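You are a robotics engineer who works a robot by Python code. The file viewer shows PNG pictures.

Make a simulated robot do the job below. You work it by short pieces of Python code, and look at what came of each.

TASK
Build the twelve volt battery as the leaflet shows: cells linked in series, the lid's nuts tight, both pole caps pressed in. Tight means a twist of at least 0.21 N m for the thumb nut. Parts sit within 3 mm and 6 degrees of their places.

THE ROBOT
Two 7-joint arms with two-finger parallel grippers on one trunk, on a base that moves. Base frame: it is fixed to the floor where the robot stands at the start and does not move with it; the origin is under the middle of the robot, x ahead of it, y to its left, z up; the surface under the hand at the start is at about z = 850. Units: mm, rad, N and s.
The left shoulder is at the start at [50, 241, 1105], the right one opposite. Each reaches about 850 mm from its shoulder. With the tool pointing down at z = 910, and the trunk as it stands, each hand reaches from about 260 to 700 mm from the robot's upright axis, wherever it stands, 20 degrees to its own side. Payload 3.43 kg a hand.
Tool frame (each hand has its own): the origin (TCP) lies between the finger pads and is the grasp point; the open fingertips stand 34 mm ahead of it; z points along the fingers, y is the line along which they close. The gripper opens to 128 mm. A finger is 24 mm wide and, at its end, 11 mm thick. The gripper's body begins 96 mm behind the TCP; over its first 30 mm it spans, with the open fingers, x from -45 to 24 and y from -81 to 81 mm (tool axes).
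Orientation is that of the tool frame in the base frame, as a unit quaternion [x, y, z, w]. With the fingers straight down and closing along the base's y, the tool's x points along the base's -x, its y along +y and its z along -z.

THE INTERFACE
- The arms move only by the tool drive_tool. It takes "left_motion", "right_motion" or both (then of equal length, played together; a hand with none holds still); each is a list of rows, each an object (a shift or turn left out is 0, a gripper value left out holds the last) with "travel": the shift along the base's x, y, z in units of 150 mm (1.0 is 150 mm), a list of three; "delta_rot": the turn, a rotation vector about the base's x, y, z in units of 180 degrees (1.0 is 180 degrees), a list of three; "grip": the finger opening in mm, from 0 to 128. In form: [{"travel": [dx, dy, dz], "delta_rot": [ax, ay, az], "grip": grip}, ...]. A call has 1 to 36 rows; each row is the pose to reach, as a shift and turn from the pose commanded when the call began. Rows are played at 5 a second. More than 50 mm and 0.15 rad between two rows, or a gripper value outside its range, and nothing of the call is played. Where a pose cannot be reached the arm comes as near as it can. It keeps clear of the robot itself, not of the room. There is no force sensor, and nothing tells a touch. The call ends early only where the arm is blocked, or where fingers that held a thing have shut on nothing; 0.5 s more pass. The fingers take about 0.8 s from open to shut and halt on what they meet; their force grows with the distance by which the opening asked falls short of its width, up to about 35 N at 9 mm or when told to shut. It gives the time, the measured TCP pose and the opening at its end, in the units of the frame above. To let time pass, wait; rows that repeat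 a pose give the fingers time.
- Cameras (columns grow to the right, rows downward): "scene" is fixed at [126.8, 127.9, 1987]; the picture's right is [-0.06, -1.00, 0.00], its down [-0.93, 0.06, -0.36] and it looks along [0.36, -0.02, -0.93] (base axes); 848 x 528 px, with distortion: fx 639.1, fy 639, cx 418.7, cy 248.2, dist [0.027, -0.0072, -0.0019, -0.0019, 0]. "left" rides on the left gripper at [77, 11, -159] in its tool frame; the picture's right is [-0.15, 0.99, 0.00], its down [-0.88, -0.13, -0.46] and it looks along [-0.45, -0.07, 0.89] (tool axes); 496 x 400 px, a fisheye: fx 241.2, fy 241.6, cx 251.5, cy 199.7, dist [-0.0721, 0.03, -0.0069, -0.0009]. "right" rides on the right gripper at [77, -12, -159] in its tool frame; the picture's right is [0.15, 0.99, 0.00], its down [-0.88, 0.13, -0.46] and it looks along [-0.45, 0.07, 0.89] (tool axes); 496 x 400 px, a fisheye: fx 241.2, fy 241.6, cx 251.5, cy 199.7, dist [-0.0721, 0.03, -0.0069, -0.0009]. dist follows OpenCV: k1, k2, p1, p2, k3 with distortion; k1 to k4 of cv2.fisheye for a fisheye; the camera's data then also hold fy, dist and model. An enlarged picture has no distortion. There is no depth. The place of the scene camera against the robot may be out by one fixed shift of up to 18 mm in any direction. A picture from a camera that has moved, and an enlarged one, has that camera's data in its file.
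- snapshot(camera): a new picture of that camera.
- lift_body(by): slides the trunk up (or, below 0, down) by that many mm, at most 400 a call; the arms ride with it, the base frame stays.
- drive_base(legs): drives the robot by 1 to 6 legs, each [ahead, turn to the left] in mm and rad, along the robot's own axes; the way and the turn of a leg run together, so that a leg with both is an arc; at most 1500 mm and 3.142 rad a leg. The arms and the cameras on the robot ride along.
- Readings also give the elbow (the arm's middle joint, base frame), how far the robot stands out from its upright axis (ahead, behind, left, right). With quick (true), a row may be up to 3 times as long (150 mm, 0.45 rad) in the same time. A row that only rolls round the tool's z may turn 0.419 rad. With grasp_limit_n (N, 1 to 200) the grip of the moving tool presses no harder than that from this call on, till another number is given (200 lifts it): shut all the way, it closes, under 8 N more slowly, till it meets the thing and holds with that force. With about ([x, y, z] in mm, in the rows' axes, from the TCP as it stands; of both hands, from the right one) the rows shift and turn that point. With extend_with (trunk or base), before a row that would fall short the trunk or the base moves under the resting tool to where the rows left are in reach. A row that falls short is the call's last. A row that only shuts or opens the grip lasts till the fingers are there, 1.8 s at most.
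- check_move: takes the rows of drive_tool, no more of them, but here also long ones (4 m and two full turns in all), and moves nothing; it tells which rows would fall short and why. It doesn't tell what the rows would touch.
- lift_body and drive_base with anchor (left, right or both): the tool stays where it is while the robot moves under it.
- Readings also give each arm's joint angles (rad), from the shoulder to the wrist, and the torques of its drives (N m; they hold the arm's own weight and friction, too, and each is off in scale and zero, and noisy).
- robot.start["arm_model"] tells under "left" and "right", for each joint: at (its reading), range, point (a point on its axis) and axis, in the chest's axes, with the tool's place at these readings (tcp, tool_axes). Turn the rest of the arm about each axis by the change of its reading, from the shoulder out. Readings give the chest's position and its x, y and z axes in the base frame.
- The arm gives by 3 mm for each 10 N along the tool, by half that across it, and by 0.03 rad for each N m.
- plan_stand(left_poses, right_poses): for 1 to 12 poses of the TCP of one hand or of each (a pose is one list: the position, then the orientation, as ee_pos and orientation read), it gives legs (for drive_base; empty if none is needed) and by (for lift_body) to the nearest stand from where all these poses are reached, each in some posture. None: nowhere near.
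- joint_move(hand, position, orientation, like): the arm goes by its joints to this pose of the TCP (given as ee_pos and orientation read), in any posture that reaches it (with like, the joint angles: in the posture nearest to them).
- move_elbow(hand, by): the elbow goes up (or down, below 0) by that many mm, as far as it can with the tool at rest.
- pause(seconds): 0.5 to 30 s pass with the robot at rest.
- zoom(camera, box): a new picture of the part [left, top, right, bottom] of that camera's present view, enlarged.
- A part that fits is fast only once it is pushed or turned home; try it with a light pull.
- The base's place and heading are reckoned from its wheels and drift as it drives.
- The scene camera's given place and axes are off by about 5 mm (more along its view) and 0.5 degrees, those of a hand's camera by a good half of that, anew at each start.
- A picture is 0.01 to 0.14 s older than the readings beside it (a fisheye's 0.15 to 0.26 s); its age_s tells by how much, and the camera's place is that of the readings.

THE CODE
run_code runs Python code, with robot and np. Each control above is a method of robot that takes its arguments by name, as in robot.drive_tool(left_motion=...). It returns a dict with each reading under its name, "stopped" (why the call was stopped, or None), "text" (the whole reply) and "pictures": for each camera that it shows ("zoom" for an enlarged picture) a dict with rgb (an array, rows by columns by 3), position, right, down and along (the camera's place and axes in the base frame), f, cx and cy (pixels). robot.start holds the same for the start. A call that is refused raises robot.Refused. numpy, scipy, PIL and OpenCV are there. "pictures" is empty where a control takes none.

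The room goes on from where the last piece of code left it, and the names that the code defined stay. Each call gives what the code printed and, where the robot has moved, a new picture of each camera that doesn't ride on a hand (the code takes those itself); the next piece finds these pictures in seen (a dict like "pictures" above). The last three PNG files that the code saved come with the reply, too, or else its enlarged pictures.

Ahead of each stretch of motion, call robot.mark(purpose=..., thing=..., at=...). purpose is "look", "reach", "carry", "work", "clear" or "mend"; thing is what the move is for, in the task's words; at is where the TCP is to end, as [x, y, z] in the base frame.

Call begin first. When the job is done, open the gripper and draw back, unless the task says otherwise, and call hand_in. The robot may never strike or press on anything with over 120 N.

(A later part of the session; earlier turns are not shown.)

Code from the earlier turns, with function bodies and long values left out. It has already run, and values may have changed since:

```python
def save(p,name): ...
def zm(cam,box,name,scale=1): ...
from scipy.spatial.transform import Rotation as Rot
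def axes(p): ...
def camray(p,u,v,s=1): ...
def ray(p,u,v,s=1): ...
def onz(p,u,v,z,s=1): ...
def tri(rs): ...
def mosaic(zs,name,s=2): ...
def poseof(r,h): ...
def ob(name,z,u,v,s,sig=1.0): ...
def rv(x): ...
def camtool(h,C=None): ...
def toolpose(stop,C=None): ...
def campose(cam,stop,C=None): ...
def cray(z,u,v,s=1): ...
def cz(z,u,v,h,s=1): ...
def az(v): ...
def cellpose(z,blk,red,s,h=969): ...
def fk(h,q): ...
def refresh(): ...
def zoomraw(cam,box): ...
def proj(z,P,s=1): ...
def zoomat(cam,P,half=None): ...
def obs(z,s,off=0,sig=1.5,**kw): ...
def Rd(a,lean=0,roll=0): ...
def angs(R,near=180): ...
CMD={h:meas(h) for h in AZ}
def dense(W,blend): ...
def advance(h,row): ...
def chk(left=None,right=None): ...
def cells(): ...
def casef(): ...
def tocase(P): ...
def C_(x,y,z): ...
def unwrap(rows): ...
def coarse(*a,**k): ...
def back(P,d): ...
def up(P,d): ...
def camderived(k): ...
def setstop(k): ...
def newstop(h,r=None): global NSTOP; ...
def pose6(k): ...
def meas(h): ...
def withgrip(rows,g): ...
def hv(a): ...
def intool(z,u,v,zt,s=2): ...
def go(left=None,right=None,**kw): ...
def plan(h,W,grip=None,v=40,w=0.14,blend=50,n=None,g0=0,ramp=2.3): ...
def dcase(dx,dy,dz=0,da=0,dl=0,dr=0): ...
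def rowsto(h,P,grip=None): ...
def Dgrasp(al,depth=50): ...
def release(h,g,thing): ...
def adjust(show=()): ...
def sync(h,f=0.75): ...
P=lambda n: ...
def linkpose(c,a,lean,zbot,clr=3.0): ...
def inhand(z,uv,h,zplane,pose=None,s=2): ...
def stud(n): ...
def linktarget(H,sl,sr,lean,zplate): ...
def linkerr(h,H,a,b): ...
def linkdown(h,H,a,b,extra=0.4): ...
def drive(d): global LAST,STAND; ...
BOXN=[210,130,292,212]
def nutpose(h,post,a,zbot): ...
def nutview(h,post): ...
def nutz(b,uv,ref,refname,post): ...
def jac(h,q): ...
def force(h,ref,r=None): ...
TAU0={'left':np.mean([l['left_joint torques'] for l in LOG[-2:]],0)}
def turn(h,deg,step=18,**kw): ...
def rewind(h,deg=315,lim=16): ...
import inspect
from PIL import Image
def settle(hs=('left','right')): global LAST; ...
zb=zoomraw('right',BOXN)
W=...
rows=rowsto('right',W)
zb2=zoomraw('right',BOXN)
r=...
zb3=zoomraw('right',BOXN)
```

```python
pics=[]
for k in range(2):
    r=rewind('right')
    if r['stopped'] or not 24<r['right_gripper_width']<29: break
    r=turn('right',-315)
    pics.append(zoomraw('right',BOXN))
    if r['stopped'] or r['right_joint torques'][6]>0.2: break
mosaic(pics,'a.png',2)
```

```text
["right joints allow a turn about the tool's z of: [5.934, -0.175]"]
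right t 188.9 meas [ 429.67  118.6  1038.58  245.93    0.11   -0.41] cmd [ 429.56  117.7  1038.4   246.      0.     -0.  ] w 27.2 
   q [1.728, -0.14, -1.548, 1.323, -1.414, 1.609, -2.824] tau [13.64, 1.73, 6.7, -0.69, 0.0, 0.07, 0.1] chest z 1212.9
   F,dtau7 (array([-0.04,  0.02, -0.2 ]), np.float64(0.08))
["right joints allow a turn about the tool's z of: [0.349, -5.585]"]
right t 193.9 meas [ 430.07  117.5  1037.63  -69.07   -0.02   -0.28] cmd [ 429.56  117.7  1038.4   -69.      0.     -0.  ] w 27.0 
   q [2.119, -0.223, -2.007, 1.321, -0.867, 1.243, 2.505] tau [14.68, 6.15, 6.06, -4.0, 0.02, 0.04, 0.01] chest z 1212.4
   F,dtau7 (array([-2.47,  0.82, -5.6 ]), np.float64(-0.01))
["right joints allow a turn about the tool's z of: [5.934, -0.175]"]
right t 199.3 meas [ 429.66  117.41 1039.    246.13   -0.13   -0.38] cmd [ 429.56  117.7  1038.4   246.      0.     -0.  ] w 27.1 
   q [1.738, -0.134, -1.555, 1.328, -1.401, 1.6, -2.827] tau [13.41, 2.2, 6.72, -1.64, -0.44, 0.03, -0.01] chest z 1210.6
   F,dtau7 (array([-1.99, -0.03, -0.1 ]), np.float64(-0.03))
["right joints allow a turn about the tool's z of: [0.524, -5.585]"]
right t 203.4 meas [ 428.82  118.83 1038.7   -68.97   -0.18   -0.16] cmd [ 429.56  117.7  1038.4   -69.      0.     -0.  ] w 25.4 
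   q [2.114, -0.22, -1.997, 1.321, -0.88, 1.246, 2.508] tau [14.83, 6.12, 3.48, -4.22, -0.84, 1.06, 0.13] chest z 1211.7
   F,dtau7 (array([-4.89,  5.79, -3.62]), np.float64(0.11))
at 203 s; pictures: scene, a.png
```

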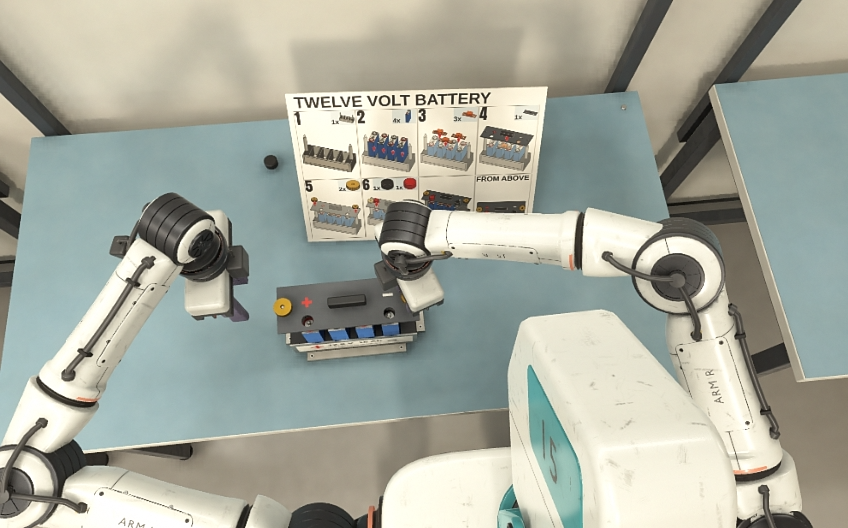

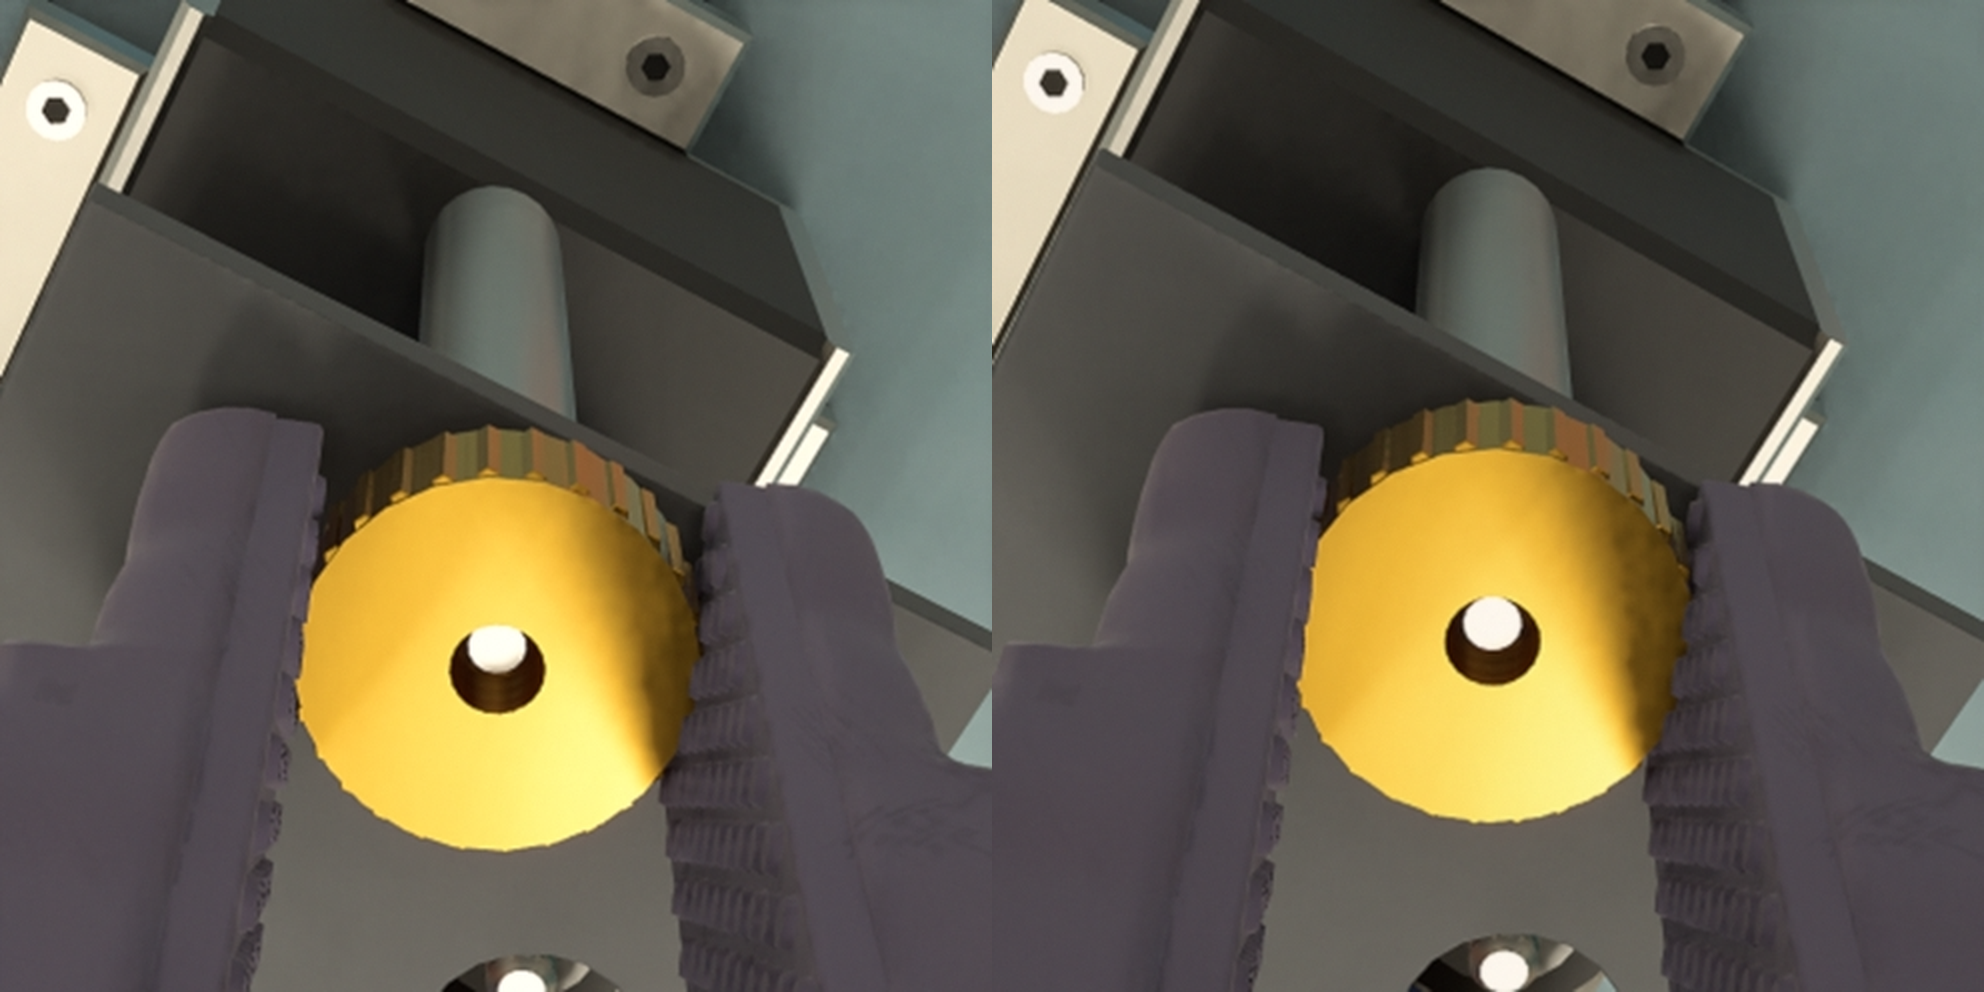

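```python
r=rewind('right',270,lim=22)
zb2=zoomraw('right',BOXN)
tot=0
for d in [140,25,20,15,15,15]:
    r=turn('right',-d,step=15 if d>30 else 10); tot+=d
    if r['right_joint torques'][6]>0.22 or r['stopped']: break
print(tot)
zb3=zoomraw('right',BOXN); mosaic([zb2,zb3],'a.png',2)
```

```text
["right joints allow a turn about the tool's z of: [5.236, -0.873]"]
right t 208.0 meas [ 430.94  117.76 1039.14  200.93    0.36   -0.14] cmd [ 429.56  117.7  1038.4   201.      0.     -0.  ] w 25.5 
   q [1.758, -0.14, -1.574, 1.323, -1.379, 1.587, -2.046] tau [13.45, 2.18, 5.81, -1.22, 0.12, 0.83, 0.01] chest z 1211.7
   F,dtau7 (array([0.44, 3.17, 0.19]), np.float64(-0.01))
["right joints allow a turn about the tool's z of: [2.793, -3.316]"]
right t 210.4 meas [ 430.28  117.88 1038.61   61.03    0.01   -0.12] cmd [ 429.56  117.7  1038.4    61.      0.     -0.  ] w 25.4 
   q [1.906, -0.154, -1.749, 1.33, -1.196, 1.438, 0.363] tau [14.18, 3.5, 6.2, -2.19, -0.07, 0.05, 0.09] chest z 1212.0
   F,dtau7 (array([-1.52,  0.37, -1.02]), np.float64(0.06999999999999999))
["right joints allow a turn about the tool's z of: [2.269, -3.84]"]
right t 211.3 meas [ 430.44  117.87 1038.85   35.89    0.05   -0.18] cmd [ 429.56  117.7  1038.4    36.      0.     -0.  ] w 25.4 
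   q [1.934, -0.162, -1.784, 1.325, -1.154, 1.412, 0.787] tau [14.18, 3.63, 5.59, -3.01, -0.45, -0.27, 0.09] chest z 1212.2
   F,dtau7 (array([-3.61, -0.65,  0.31]), np.float64(0.06999999999999999))
["right joints allow a turn about the tool's z of: [1.92, -4.189]"]
right t 212.0 meas [ 430.22  118.35 1038.93   16.04    0.02   -0.14] cmd [ 429.56  117.7  1038.4    16.      0.     -0.  ] w 25.4 
   q [1.962, -0.169, -1.815, 1.325, -1.117, 1.388, 1.122] tau [14.39, 3.77, 6.54, -2.98, -0.01, -0.02, 0.09] chest z 1212.1
   F,dtau7 (array([-1.7 ,  0.08, -2.7 ]), np.float64(0.06999999999999999))
["right joints allow a turn about the tool's z of: [1.745, -4.363]"]
right t 212.7 meas [ 430.    118.23 1039.04    1.05    0.03   -0.17] cmd [ 429.56  117.7  1038.4     1.      0.     -0.  ] w 25.4 
   q [1.983, -0.173, -1.84, 1.326, -1.086, 1.368, 1.372] tau [14.27, 4.11, 5.43, -3.03, 0.08, 0.64, 0.18] chest z 1212.1
   F,dtau7 (array([-1.23,  2.85, -2.37]), np.float64(0.16))
["right joints allow a turn about the tool's z of: [1.396, -4.712]"]
right t 213.4 meas [ 429.79  118.53 1039.17  -13.4    -0.08   -0.19] cmd [ 429.56  117.7  1038.4   -14.      0.     -0.  ] w 25.5 
   q [2.002, -0.18, -1.864, 1.321, -1.052, 1.349, 1.613] tau [14.11, 4.42, 6.17, -3.18, 0.2, -0.12, 0.36] chest z 1212.1
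   F,dtau7 (array([-1.54, -0.2 , -2.37]), np.float64(0.33999999999999997))
215
at 213 s; pictures: scene, a.png
```

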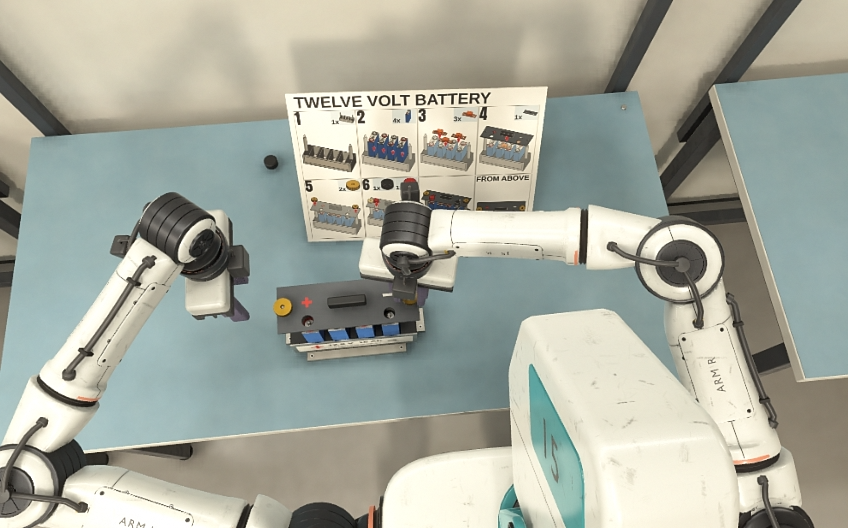

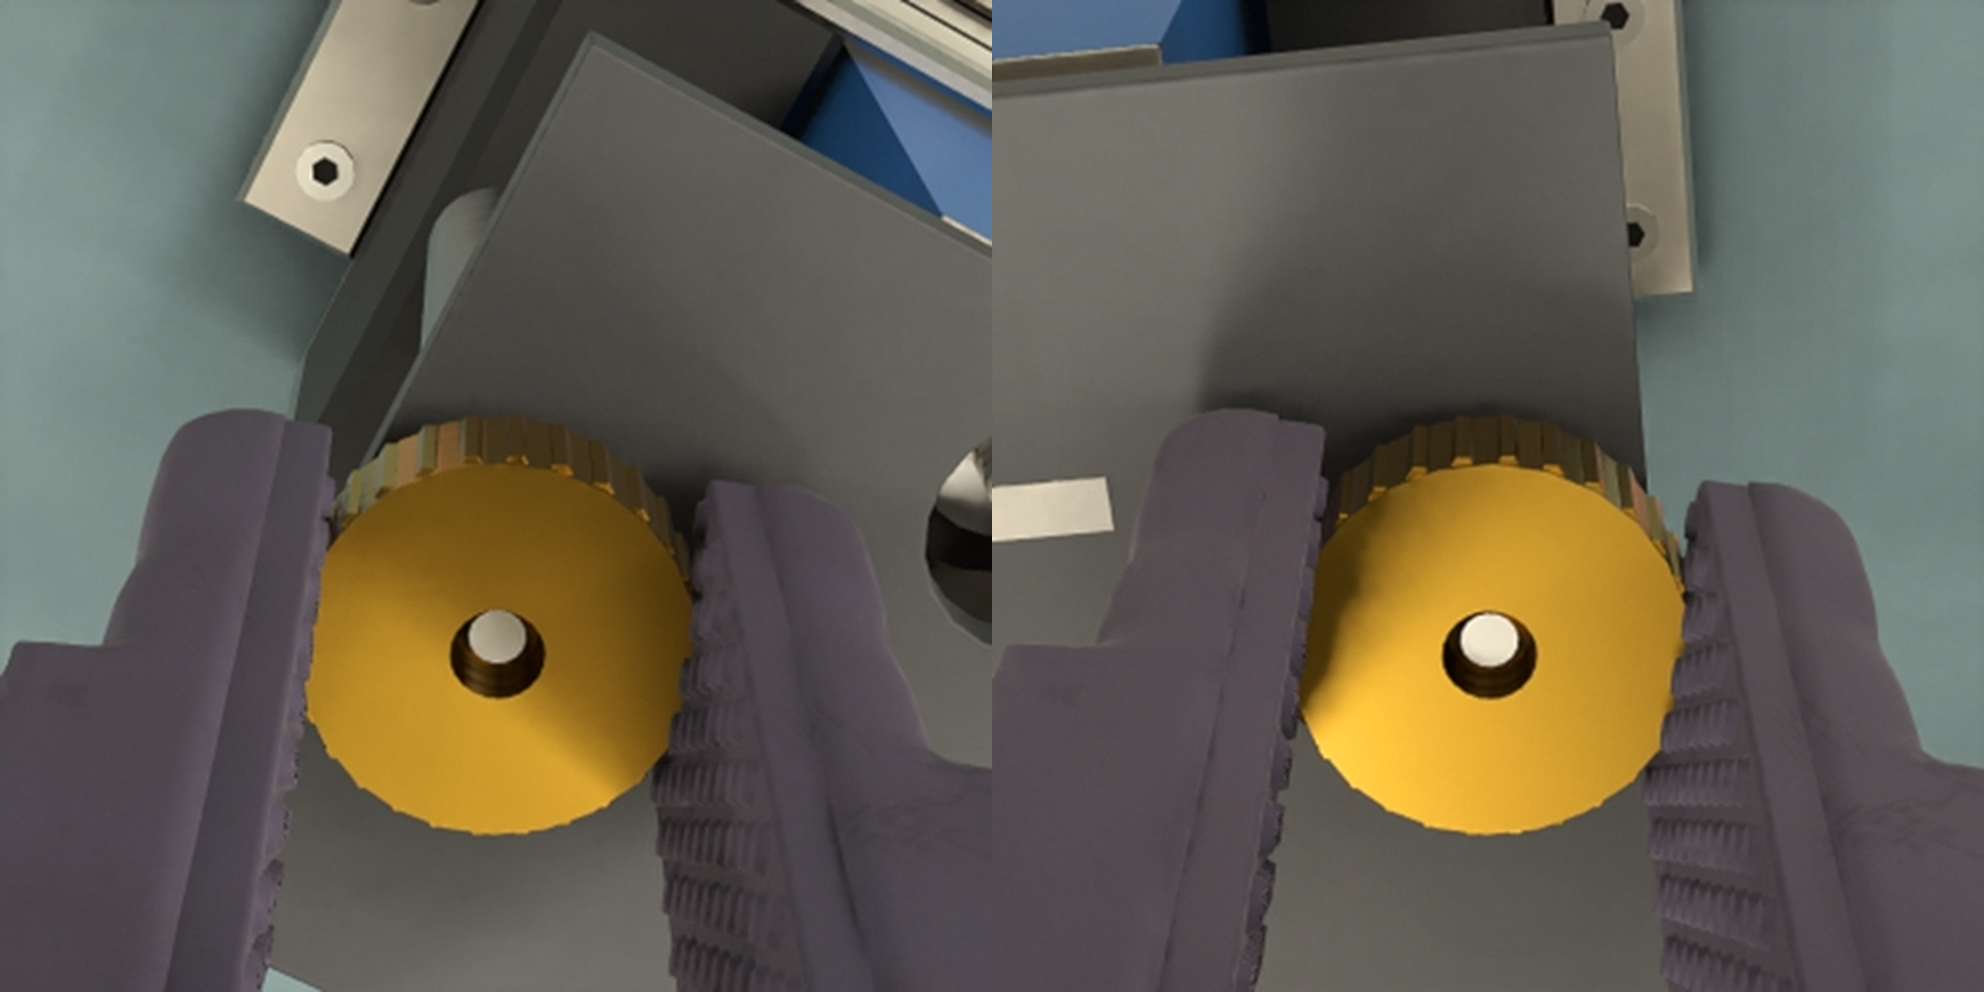

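```python
r=turn('right',-10,step=5)
zb4=zoomraw('right',BOXN); mosaic([zb3,zb4],'a.png',2)
```

```text
["right joints allow a turn about the tool's z of: [1.222, -4.887]"]
right t 214.2 meas [ 430.42  118.19 1038.69  -23.25   -0.12   -0.05] cmd [ 429.56  117.7  1038.4   -24.      0.     -0.  ] w 25.5 
   q [2.018, -0.183, -1.883, 1.323, -1.031, 1.333, 1.775] tau [14.21, 4.38, 6.07, -3.56, 0.24, -0.01, 0.55] chest z 1212.1
   F,dtau7 (array([-1.5 ,  0.22, -2.99]), np.float64(0.53))
at 214 s; pictures: scene, a.png
```

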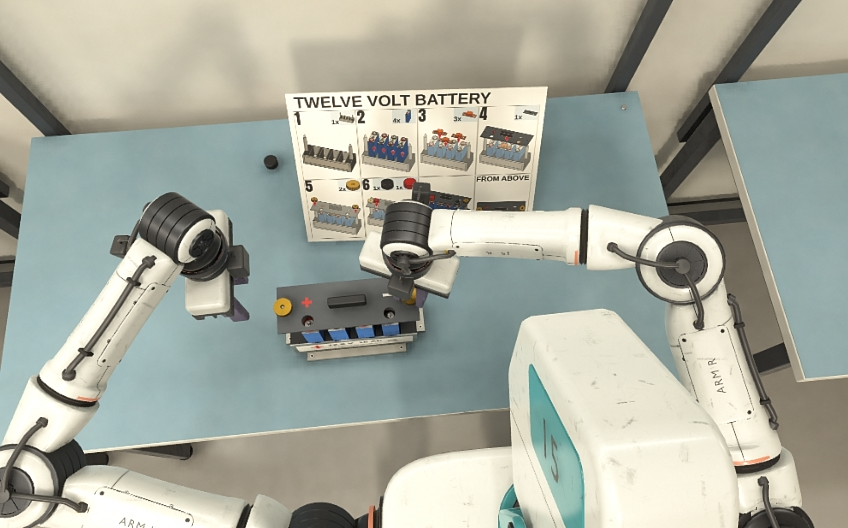

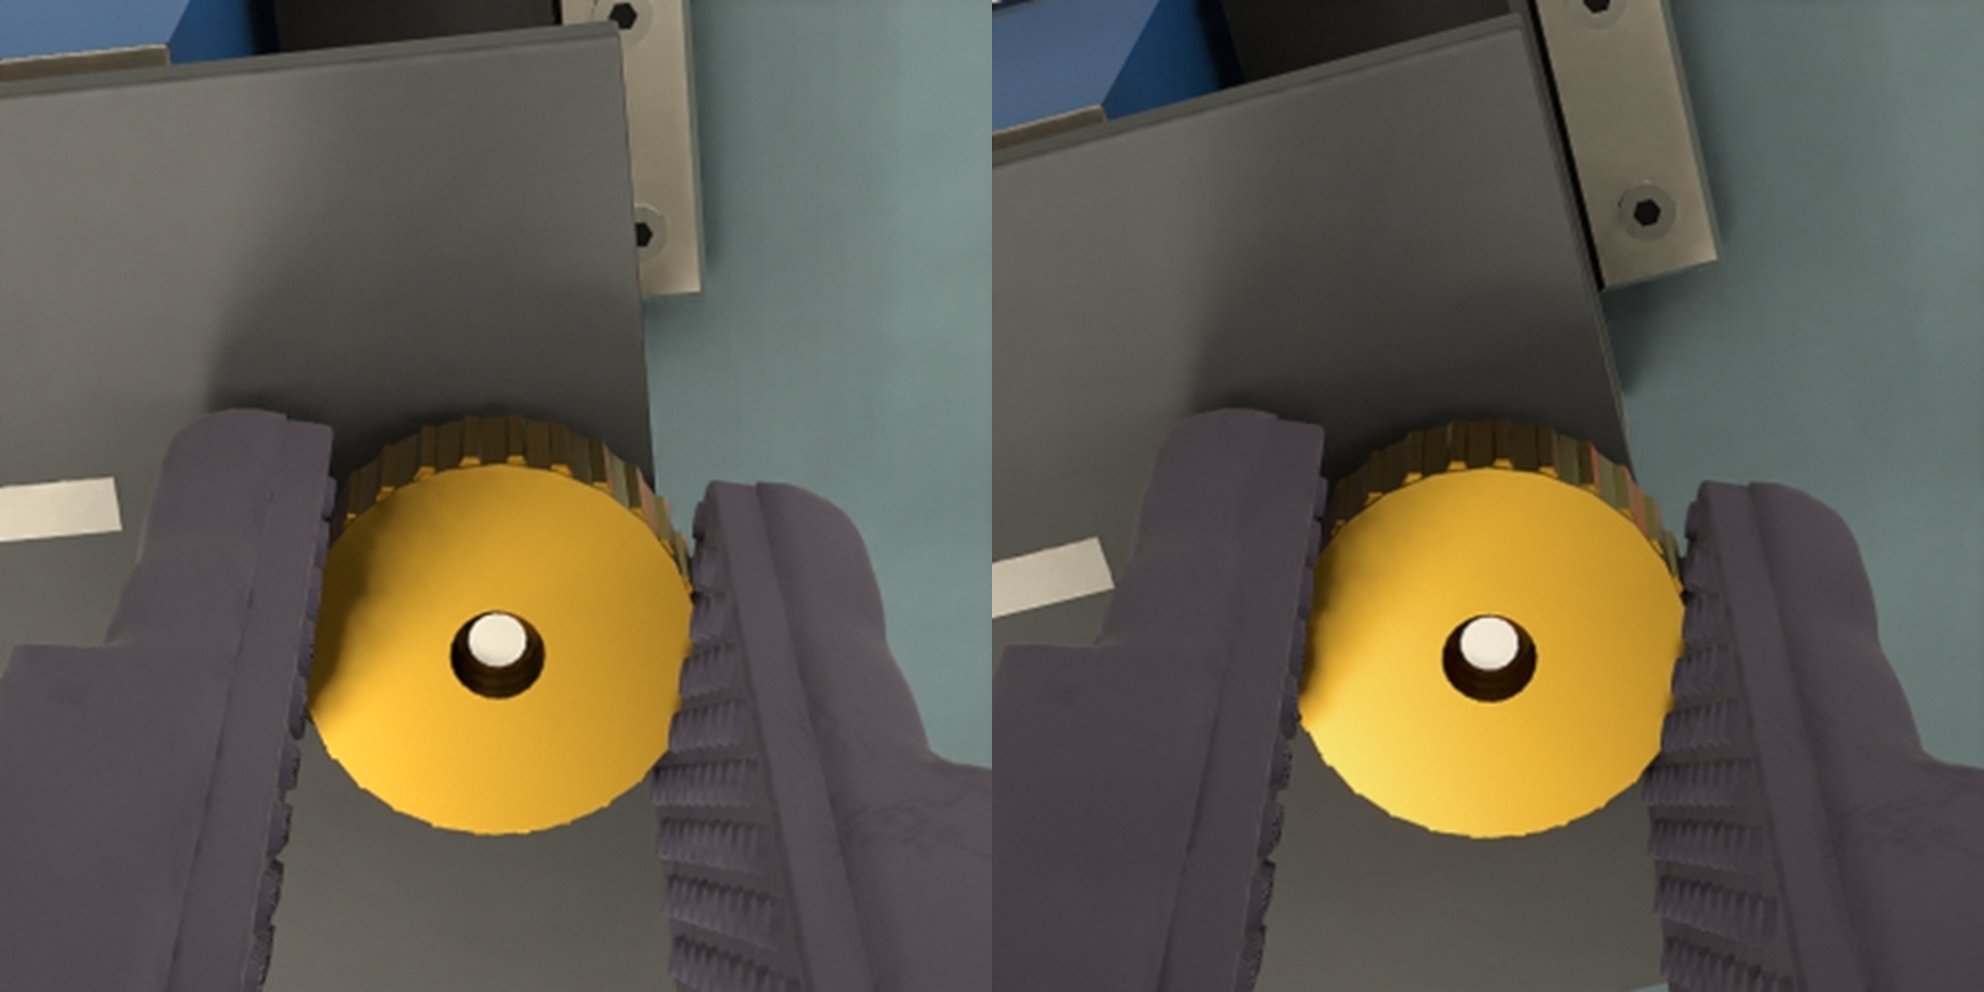

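```python
def cappose(c,zb,a,lean,clr=2.0):
    # cap axis at c (xy), body bottom zb; lowest finger corner clr above zb; finger's centre line meets the cap's axis 9 mm above zb
    R=Rd(a,lean); l=np.radians(abs(lean)); ztip=zb+clr+12*np.sin(l)
    tz=R[:,2]; X=np.r_[c[:2],zb+9.0]; tip=X+tz*((ztip-X[2])/tz[2]); return np.r_[tip-34*tz,a,lean,0]
PR=np.array([400,-450,1100,-24,0,0.]); WR=[up(CMD['right'],60),PR]
def q(**k):
    M={h:list(m) for h,m in k.items()}; n=max(len(m) for m in M.values())
    for m in M.values(): m+=[m[-1]]*(n-len(m))
    return robot.check_move(**{h+'_motion':m for h,m in M.items()})['text']
print(q(right=coarse('right',WR)))
for a,l in [(90,0),(90,-8),(90,-12),(90,-16),(60,-8),(60,-12),(60,-16),(30,-8),(30,-12),(30,-16)]:
    G=cappose(P('rcap'),856.5,a,l); 
    print('L',a,l,G[:3],q(left=coarse('left',[CMD['left'],CMD['left'],np.r_[380,0,1080,a,l,0],up(G,60),G]),right=coarse('right',WR))[:260])
```

```text
every row is in reach
L 90 0 [ 344.56 -194.8   892.5 ] left hand would fall short: row 4, 5 (row 4: the arm would meet the robot's body; short by 40.0 mm and 0.0 rad; no clear posture reaches the last pose from here; it does with the tool turned by [-0.262, 0.0, 0.0] rad about the base axes; with extend_with the r
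L 90 -8 [ 344.56 -190.82  893.84] every row is in reach
L 90 -12 [ 344.56 -188.69  894.25] every row is in reach
L 90 -16 [ 344.56 -186.49  894.49] every row is in reach
L 60 -8 [ 346.55 -191.35  893.84] every row is in reach
L 60 -12 [ 347.62 -189.51  894.25] every row is in reach
L 60 -16 [ 348.72 -187.6   894.49] every row is in reach
L 30 -8 [ 348.01 -192.81  893.84] left hand would fall short: row 4, 5 (row 4: the arm would meet the robot's body; short by 10.0 mm and 0.0 rad; no clear posture reaches the last pose from here; it does with the tool turned by [-0.07, -0.244, 0.017] rad about the base axes; with extend_with t
L 30 -12 [ 349.85 -191.75  894.25] every row is in reach
L 30 -16 [ 351.76 -190.65  894.49] every row is in reach
at 214 s; pictures: scene
```

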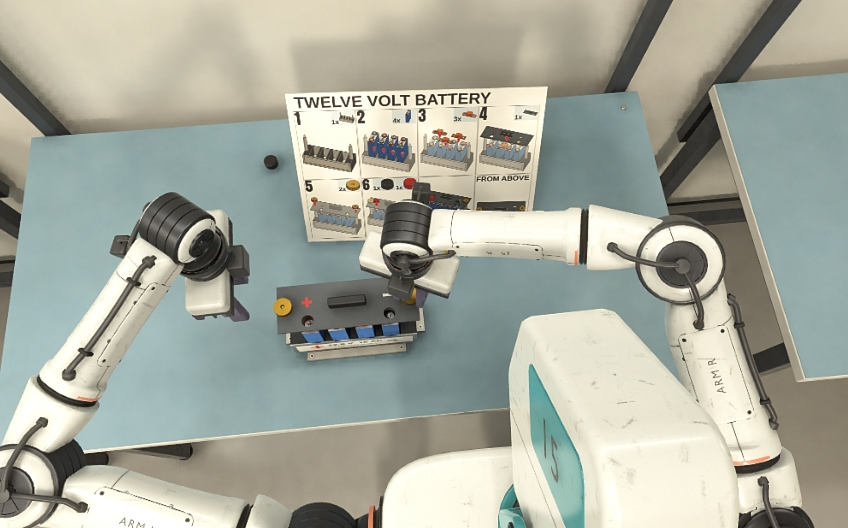

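```python
PR=np.array([400,-400,1100,-24,0,0.]); WR=[up(CMD['right'],55),PR]
G=cappose(P('rcap'),856.5,90,-12); HG=up(G,45)
WL=[np.r_[400,60,1095,91,-7,0],np.r_[352,-150,1040,90,-12,0],HG]
rl=plan('left',WL,grip=48,v=42,blend=80,ramp=3)
rr=[{'grip':44.0}]+plan('right',WR,grip=44,v=42,blend=30,ramp=3)
robot.mark(purpose='clear',thing='thumb nut on the - post',at=PR[:3].tolist())
r=go(right=rr,grasp_limit_n=200)
t=q(left=rl); print(len(rl),t)
if t.startswith('every'):
    robot.mark(purpose='reach',thing='red pole cap',at=G[:3].tolist())
    r=go(left=rl); print(r['left_elbow'])
    z=zoomat('left',P('rcap'),45); z2=zoomat('right',P('rcap'),30); mosaic([z,z2],'a.png',2)
    print(proj(z,P('rcap'),2),proj(z2,P('rcap'),2)+[992,0])
```

```text
["right joints allow a turn about the tool's z of: [1.92, -4.014]"]
right t 218.8 meas [ 402.4  -401.78 1099.9   -23.89   -0.15   -0.02] cmd [ 400. -400. 1100.  -24.    0.   -0.] w 44.4 
   q [2.349, 1.358, -2.033, 1.93, -1.318, 1.801, 0.981] tau [7.48, -6.08, 6.28, -1.02, 0.08, -0.01, 0.08] chest z 1212.2
17 every row is in reach
["left joints allow a turn about the tool's z of: [3.142, -1.92]"]
left t 222.8 meas [ 344.95 -189.44  939.63   90.2   -11.81    0.32] cmd [ 344.56 -188.69  939.25   90.    -12.     -0.  ] w 48.4 
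   q [1.758, -0.255, -1.857, 1.534, 1.742, -1.045, 0.175] tau [11.31, 1.55, 7.44, -1.71, 0.07, 0.23, -0.04] chest z 1212.2
[370.9, 144.4, 1265.8]
[500.64 519.73] [1536.94  500.77]
at 223 s; pictures: scene, a.png
```

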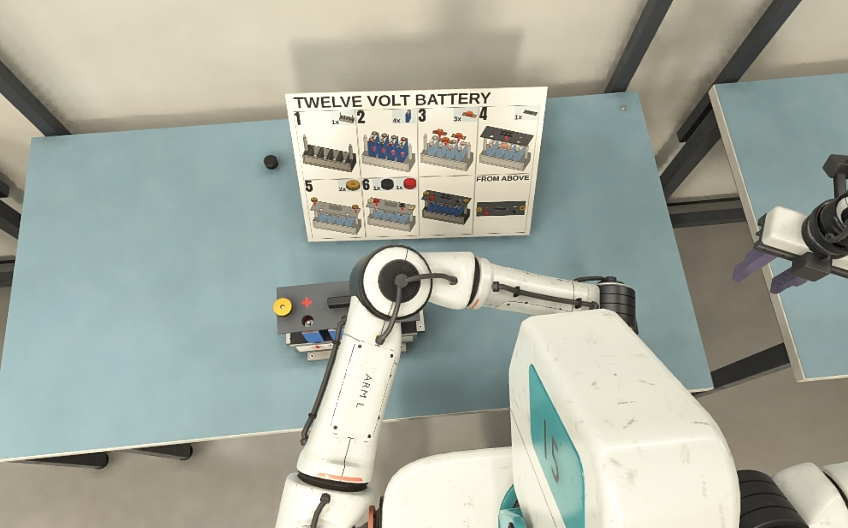

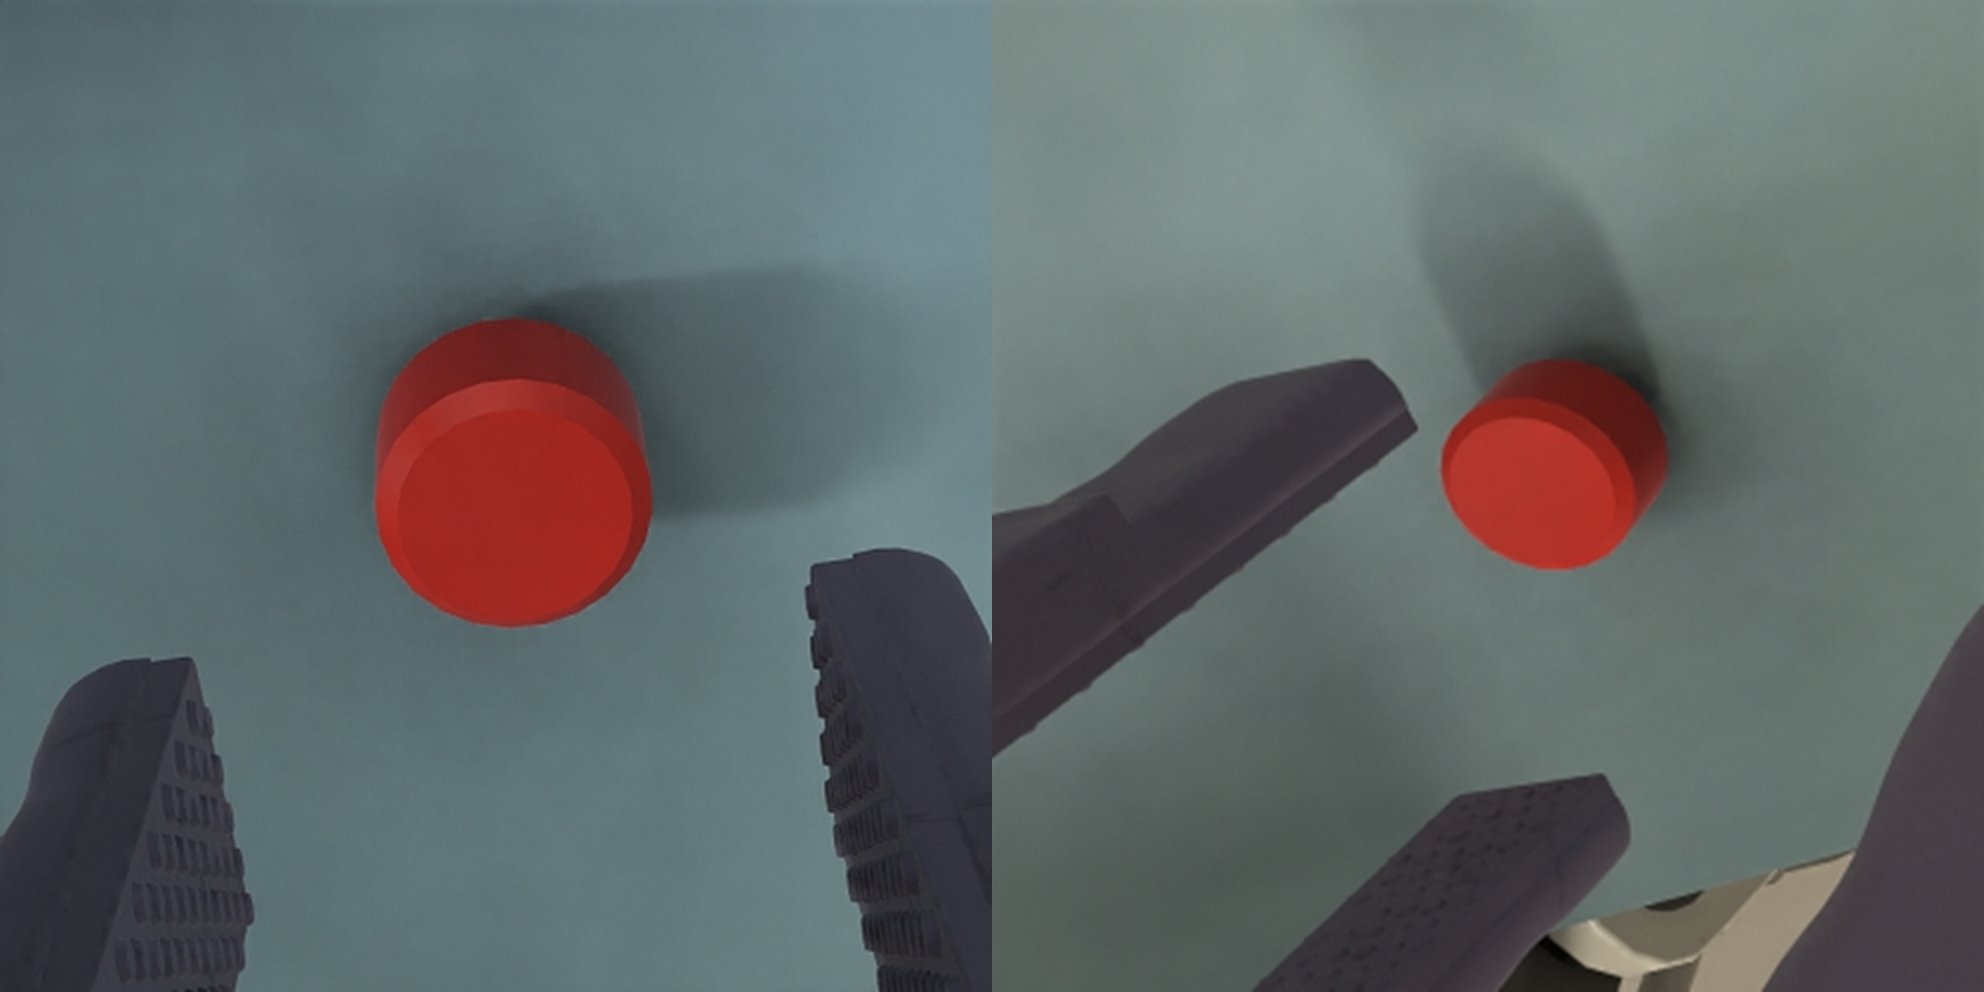

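```python
print(P('rcap'), cz(z,515,518,871.85,2), cz(z2,1534-992,494,871.85,2))
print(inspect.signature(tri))
# size of the cap from the left picture
for uv in [(398,518),(632,518),(515,409),(515,627)]: print(cz(z,*uv,871.85,2))
for uv in [(375,503),(652,503),(514,379)]: print(cz(z,*uv,869.85,2))
o,d=cray(z,512,318,2); c=cz(z,515,518,871.85,2)
t=((c[:2]-o[:2])@d[:2]-13*np.linalg.norm(d[:2]))/(d[:2]@d[:2]); print('body bottom',o+t*d)
```

```text
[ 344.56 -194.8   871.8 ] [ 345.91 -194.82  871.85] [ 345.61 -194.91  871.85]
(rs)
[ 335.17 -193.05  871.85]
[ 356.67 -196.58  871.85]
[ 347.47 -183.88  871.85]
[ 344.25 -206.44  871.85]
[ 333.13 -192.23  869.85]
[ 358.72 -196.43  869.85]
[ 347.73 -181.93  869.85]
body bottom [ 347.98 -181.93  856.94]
at 223 s; pictures: none, as the robot has not moved
```

```python
sync('left',0.75)
RC=np.array([345.85,-194.85]); G=cappose(RC,856.9,90,-12,1.8); print(G)
robot.mark(purpose='reach',thing='red pole cap',at=G[:3].tolist())
rows=plan('left',[up(G,18),G],grip=40,v=16,blend=10,ramp=2.5)
r=go(left=rows+[dict(rows[-1]),dict(rows[-1],grip=0.0)])
zg=zoomraw('left',BOXN); z2=zoomat('right',P('rcap'),30); mosaic([zg,z2],'a.png',2)
```

```text
sync left [ 0.39 -0.75  0.38  0.2   0.19  0.32]
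[ 345.85 -188.78  894.45   90.    -12.      0.  ]
["left joints allow a turn about the tool's z of: [3.142, -1.92]"]
left t 224.8 meas [ 346.35 -188.    895.54   90.23  -11.78    0.31] cmd [ 345.85 -188.78  894.45   90.    -12.     -0.  ] w 24.6 
   q [1.674, -0.272, -1.932, 1.504, 1.669, -0.988, 0.182] tau [11.08, -0.21, 7.17, -1.76, 0.17, 0.14, -0.1] chest z 1212.2
at 225 s; pictures: scene, a.png
```

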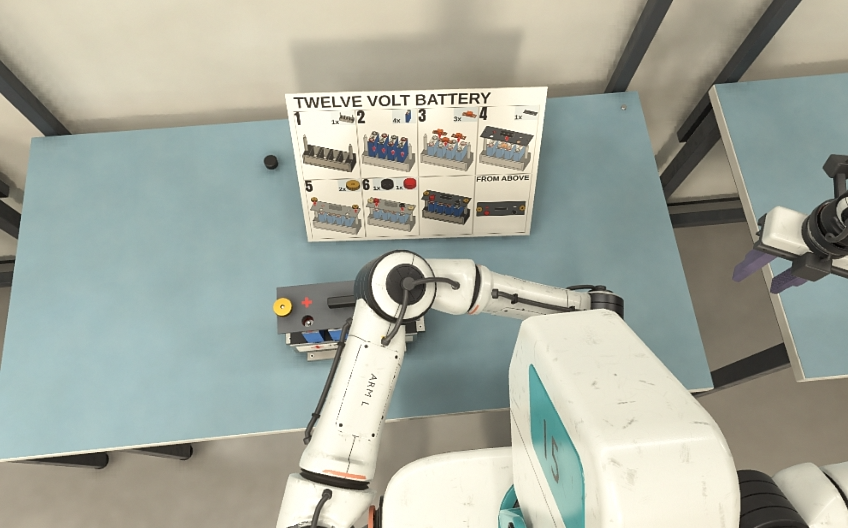

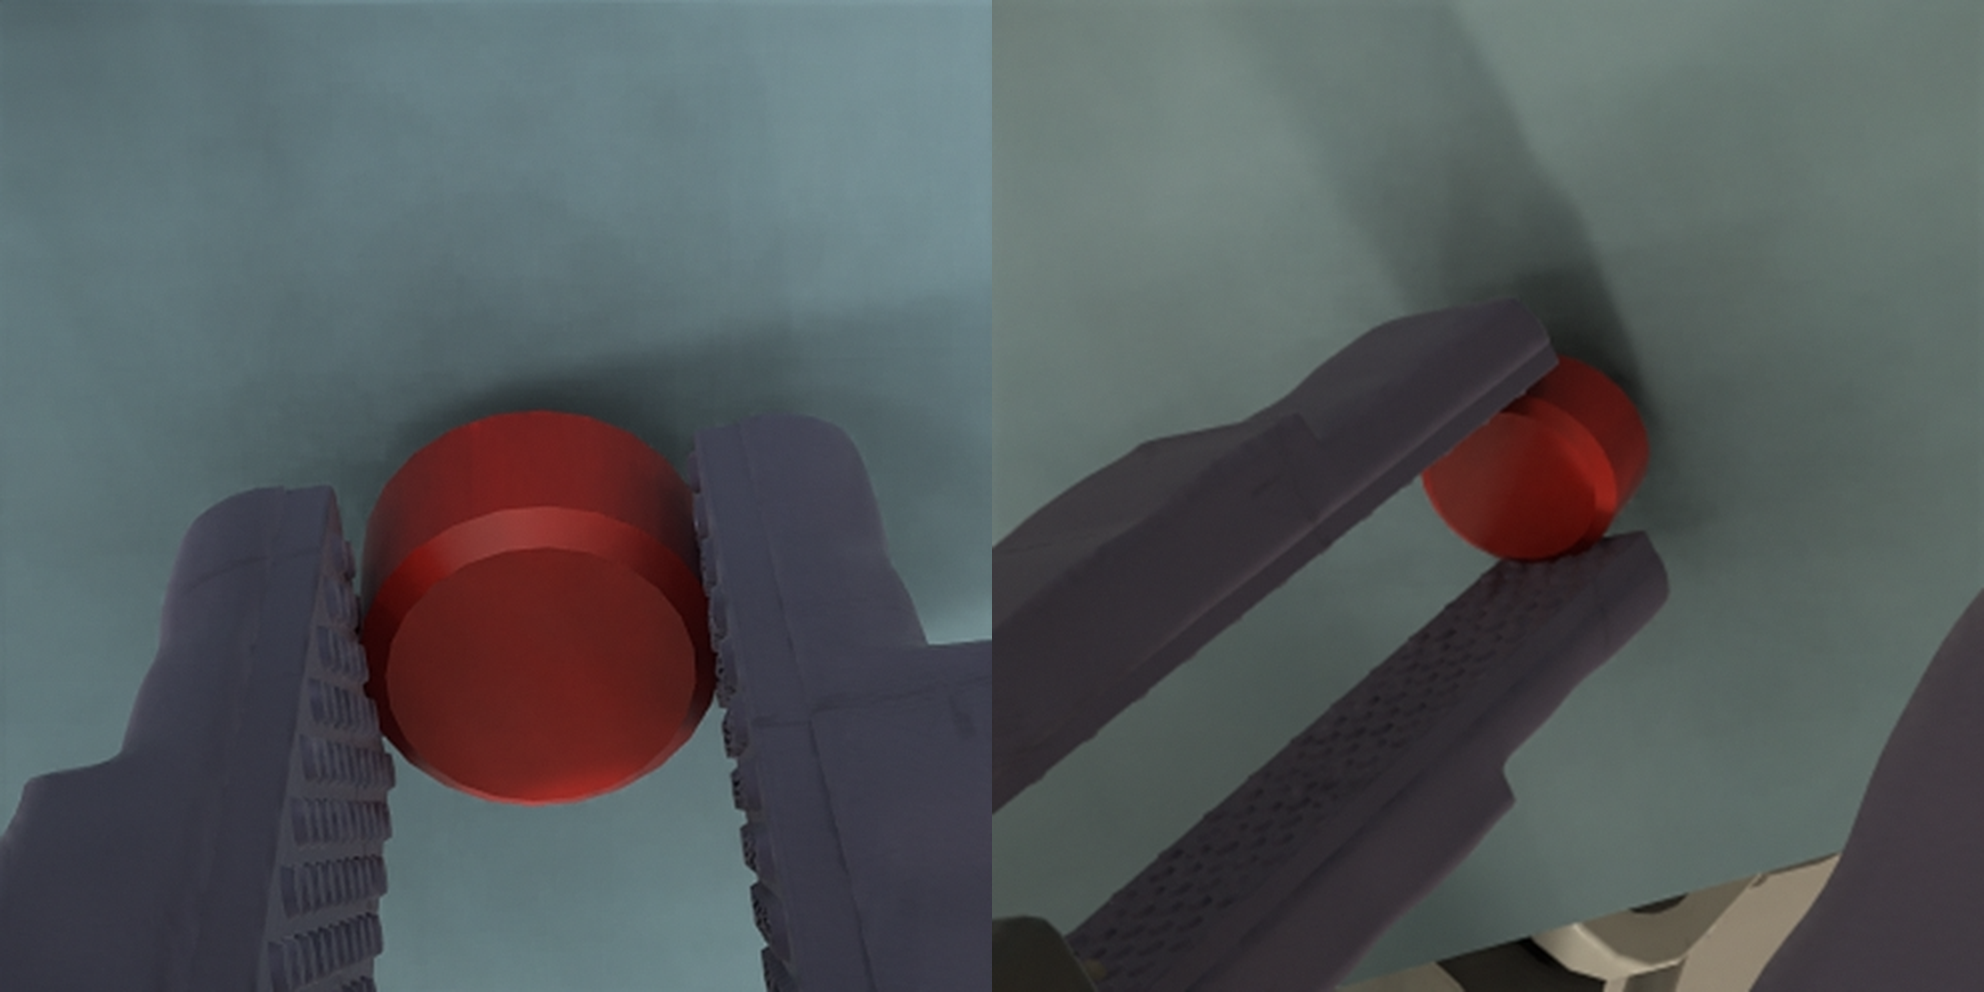

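```python
from scipy.optimize import least_squares
from scipy.ndimage import map_coordinates, gaussian_filter
from PIL import ImageDraw
def cappts(x,arcs,dims):
    ax=Rot.from_rotvec([x[3],x[4],0]).as_matrix(); out=[];nrm=[]
    for k,angs in arcs:
        r,h=dims[k]
        for t in angs:
            e=np.array([np.cos(np.radians(t)),np.sin(np.radians(t)),0]); out.append(x[:3]+ax@(r*e+[0,0,-h])); nrm.append(ax@np.cross([0,0,1],e))
    return np.array(out),np.array(nrm)
CAPD=[(10.95,0),(13,2.05),(13,15)]
def fitcap(z,X0,arcs,dims=CAPD,search=(6,3,2),zs=0.6,draw=None):
    im=gaussian_filter(z['rgb'].astype(float),(0.7,0.7,0)); x=np.r_[X0,0,0]
    for S in search:
        Q,T=cappts(x,arcs,dims); U=np.array([proj(z,p,1) for p in Q]); V=np.array([proj(z,p+0.1*t,1) for p,t in zip(Q,T)])-U
        N=np.c_[V[:,1],-V[:,0]]; N/=np.linalg.norm(N,axis=1)[:,None]; s=np.arange(-S,S+.01,.1); E=[]
        for u,n in zip(U,N):
            pp=u+s[:,None]*n; v=np.array([map_coordinates(im[...,c],[pp[:,1],pp[:,0]],order=3,prefilter=False) for c in range(3)]).T
            g=np.linalg.norm(np.gradient(v,axis=0),axis=1); E.append(pp[np.argmax(g)])
        E=np.array(E)
        def res(x):
            Q,_=cappts(x,arcs,dims); return np.r_[((np.array([proj(z,p,1) for p in Q])-E)*N).sum(1)/0.5,(x[2]-X0[2])/zs]
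        o=least_squares(res,x,loss='soft_l1',x_scale=[1,1,1,.02,.02]); x=o.x
    if draw:
        I=Image.fromarray(z['rgb']).resize((z['rgb'].shape[1]*2,z['rgb'].shape[0]*2),Image.LANCZOS); D=ImageDraw.Draw(I)
        for p in cappts(x,arcs,dims)[0]:
            u,v=proj(z,p,2); D.ellipse([u-1.5,v-1.5,u+1.5,v+1.5],fill=(0,255,0))
        I.save(draw)
    print('cap',x[:3],'tilt deg',np.degrees(x[3:]),'rms px',np.sqrt(np.mean(o.fun[:-1]**2))*.5); return x
def caparcs(a): return [(0,np.arange(0,360,10)),(1,a+np.arange(-60,61,8)),(2,a+np.arange(-60,61,8))]
x0=fitcap(z,np.r_[RC,871.85],caparcs(82))
x1=fitcap(zg,cz(zg,541,674,871.85,2),caparcs(82),draw='b.png')
print(tri([cray(zg,541,674,2),cray(z2,1515-992,487,2)]))
```

```text
cap [ 345.99 -192.76  876.31] tilt deg [-0.94  0.15] rms px 0.9048657078900278
cap [ 346.39 -194.27  873.11] tilt deg [-0.43 -0.39] rms px 0.7897221018437868
(array([ 346.48, -194.87,  871.38]), [0.12, 0.12])
at 225 s; pictures: b.png
```

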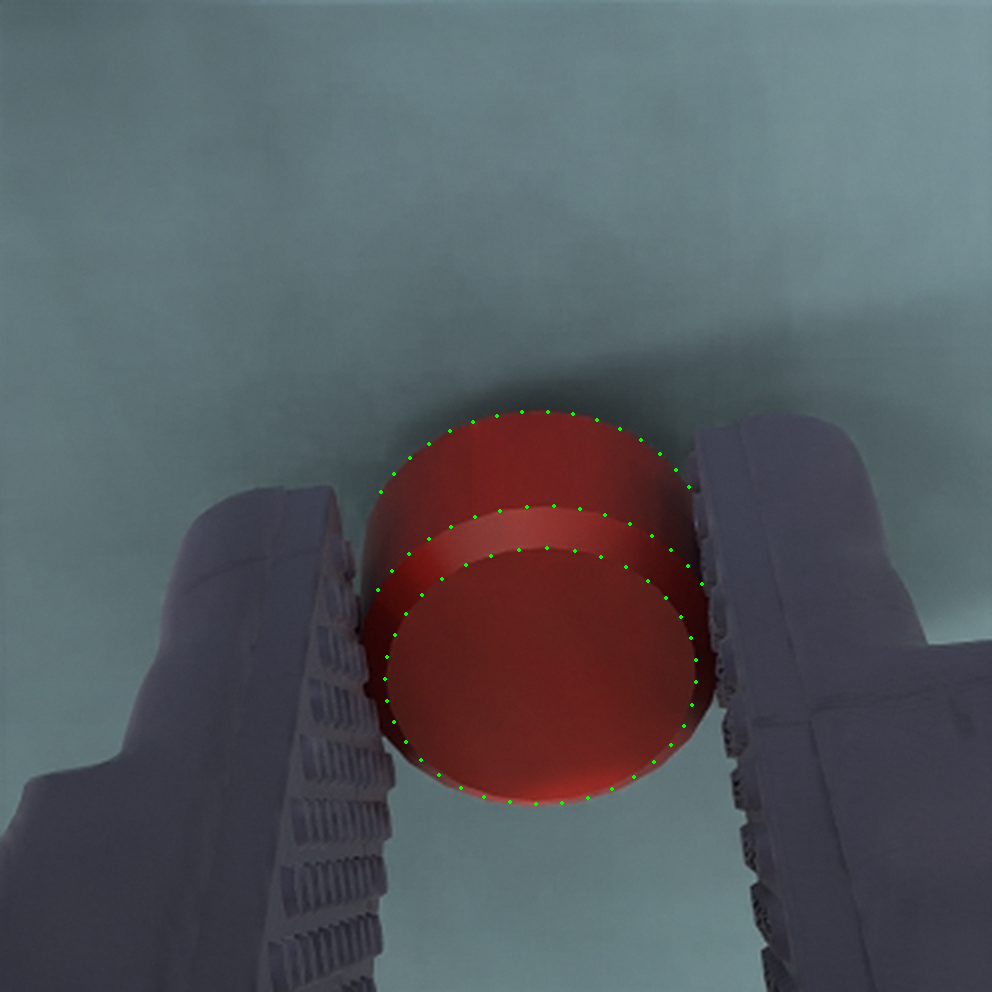

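```python
CT=inhand(zg,(541,674),'left',871.7); print(CT)
LEANC=meas('left')[4]; ROLLC=0.15
def holepose(name,a,ztop,lean=None,roll=0):
    lean=LEANC if lean is None else lean
    R=Rd(a,lean,roll); return np.r_[np.r_[P(name)[:2],ztop]-R@CT,a,lean,roll]
HH=holepose('QH+',92,1027.5); print(HH)
W=[up(CMD['left'],60),np.r_[365,-90,1075,90,LEANC,0],np.r_[392,60,1092,91,LEANC,0],up(HH,40),HH]
rows=plan('left',W,v=38,blend=45,ramp=4); t=q(left=rows); print(len(rows),t)
if t.startswith('every'):
    robot.mark(purpose='carry',thing='red pole cap',at=holepose('QH+',92,1014.8)[:3].tolist())
    r=go(left=rows); tq0=np.array(r['left_joint torques']); r=settle(('left',)); TAU0['left']=(tq0+np.array(r['left_joint torques']))/2
    z=zoomraw('left',[190,100,312,222]); zb=zoomraw('left',BOXN); mosaic([z,zb],'a.png',2)
    for n in ['QB+','QF+','Qp','QH+','tip+','c1f','scr+','s1','s2','s5']:
        print(n,proj(z,P(n),2),proj(zb,P(n),2)+[992,0])
```

```text
[-1.68  0.14 24.7 ]
[ 403.24  288.07 1051.34   92.    -11.78    0.  ]
20 every row is in reach
["left joints allow a turn about the tool's z of: [2.269, -3.665]"]
left t 229.2 meas [ 404.92  290.62 1051.56   92.03  -11.89    0.16] cmd [ 403.24  288.07 1051.34   92.    -11.78   -0.  ] w 24.6 
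   q [1.902, 1.3, -1.703, 2.075, 1.885, -1.543, -0.747] tau [7.5, -2.86, 7.02, -1.92, 0.35, 0.15, -0.12] chest z 1212.0
left [ 404.96  290.58 1051.85   92.05  -11.91    0.16] [ 403.24  288.07 1051.34   92.    -11.78   -0.  ] [8.18, -3.46, 7.2, -1.68, 0.39, 0.1, -0.07] 24.6
QB+ [999.07 136.19] [2278.   -223.96]
QF+ [299.17 243.66] [1177.66  -54.99]
Qp [745.38 561.04] [1879.18  443.97]
QH+ [504.93 593.8 ] [1501.15  495.47]
tip+ [668.63 338.1 ] [1758.52   93.48]
c1f [503.5  547.55] [1498.9   422.75]
scr+ [331.78 133.62] [1228.93 -228.  ]
s1 [ 488.5  -121.94] [1475.32 -629.78]
s2 [ 642.51 -147.04] [1717.45 -669.23]
s5 [853.16  53.72] [2048.62 -353.61]
at 230 s; pictures: scene, a.png
```

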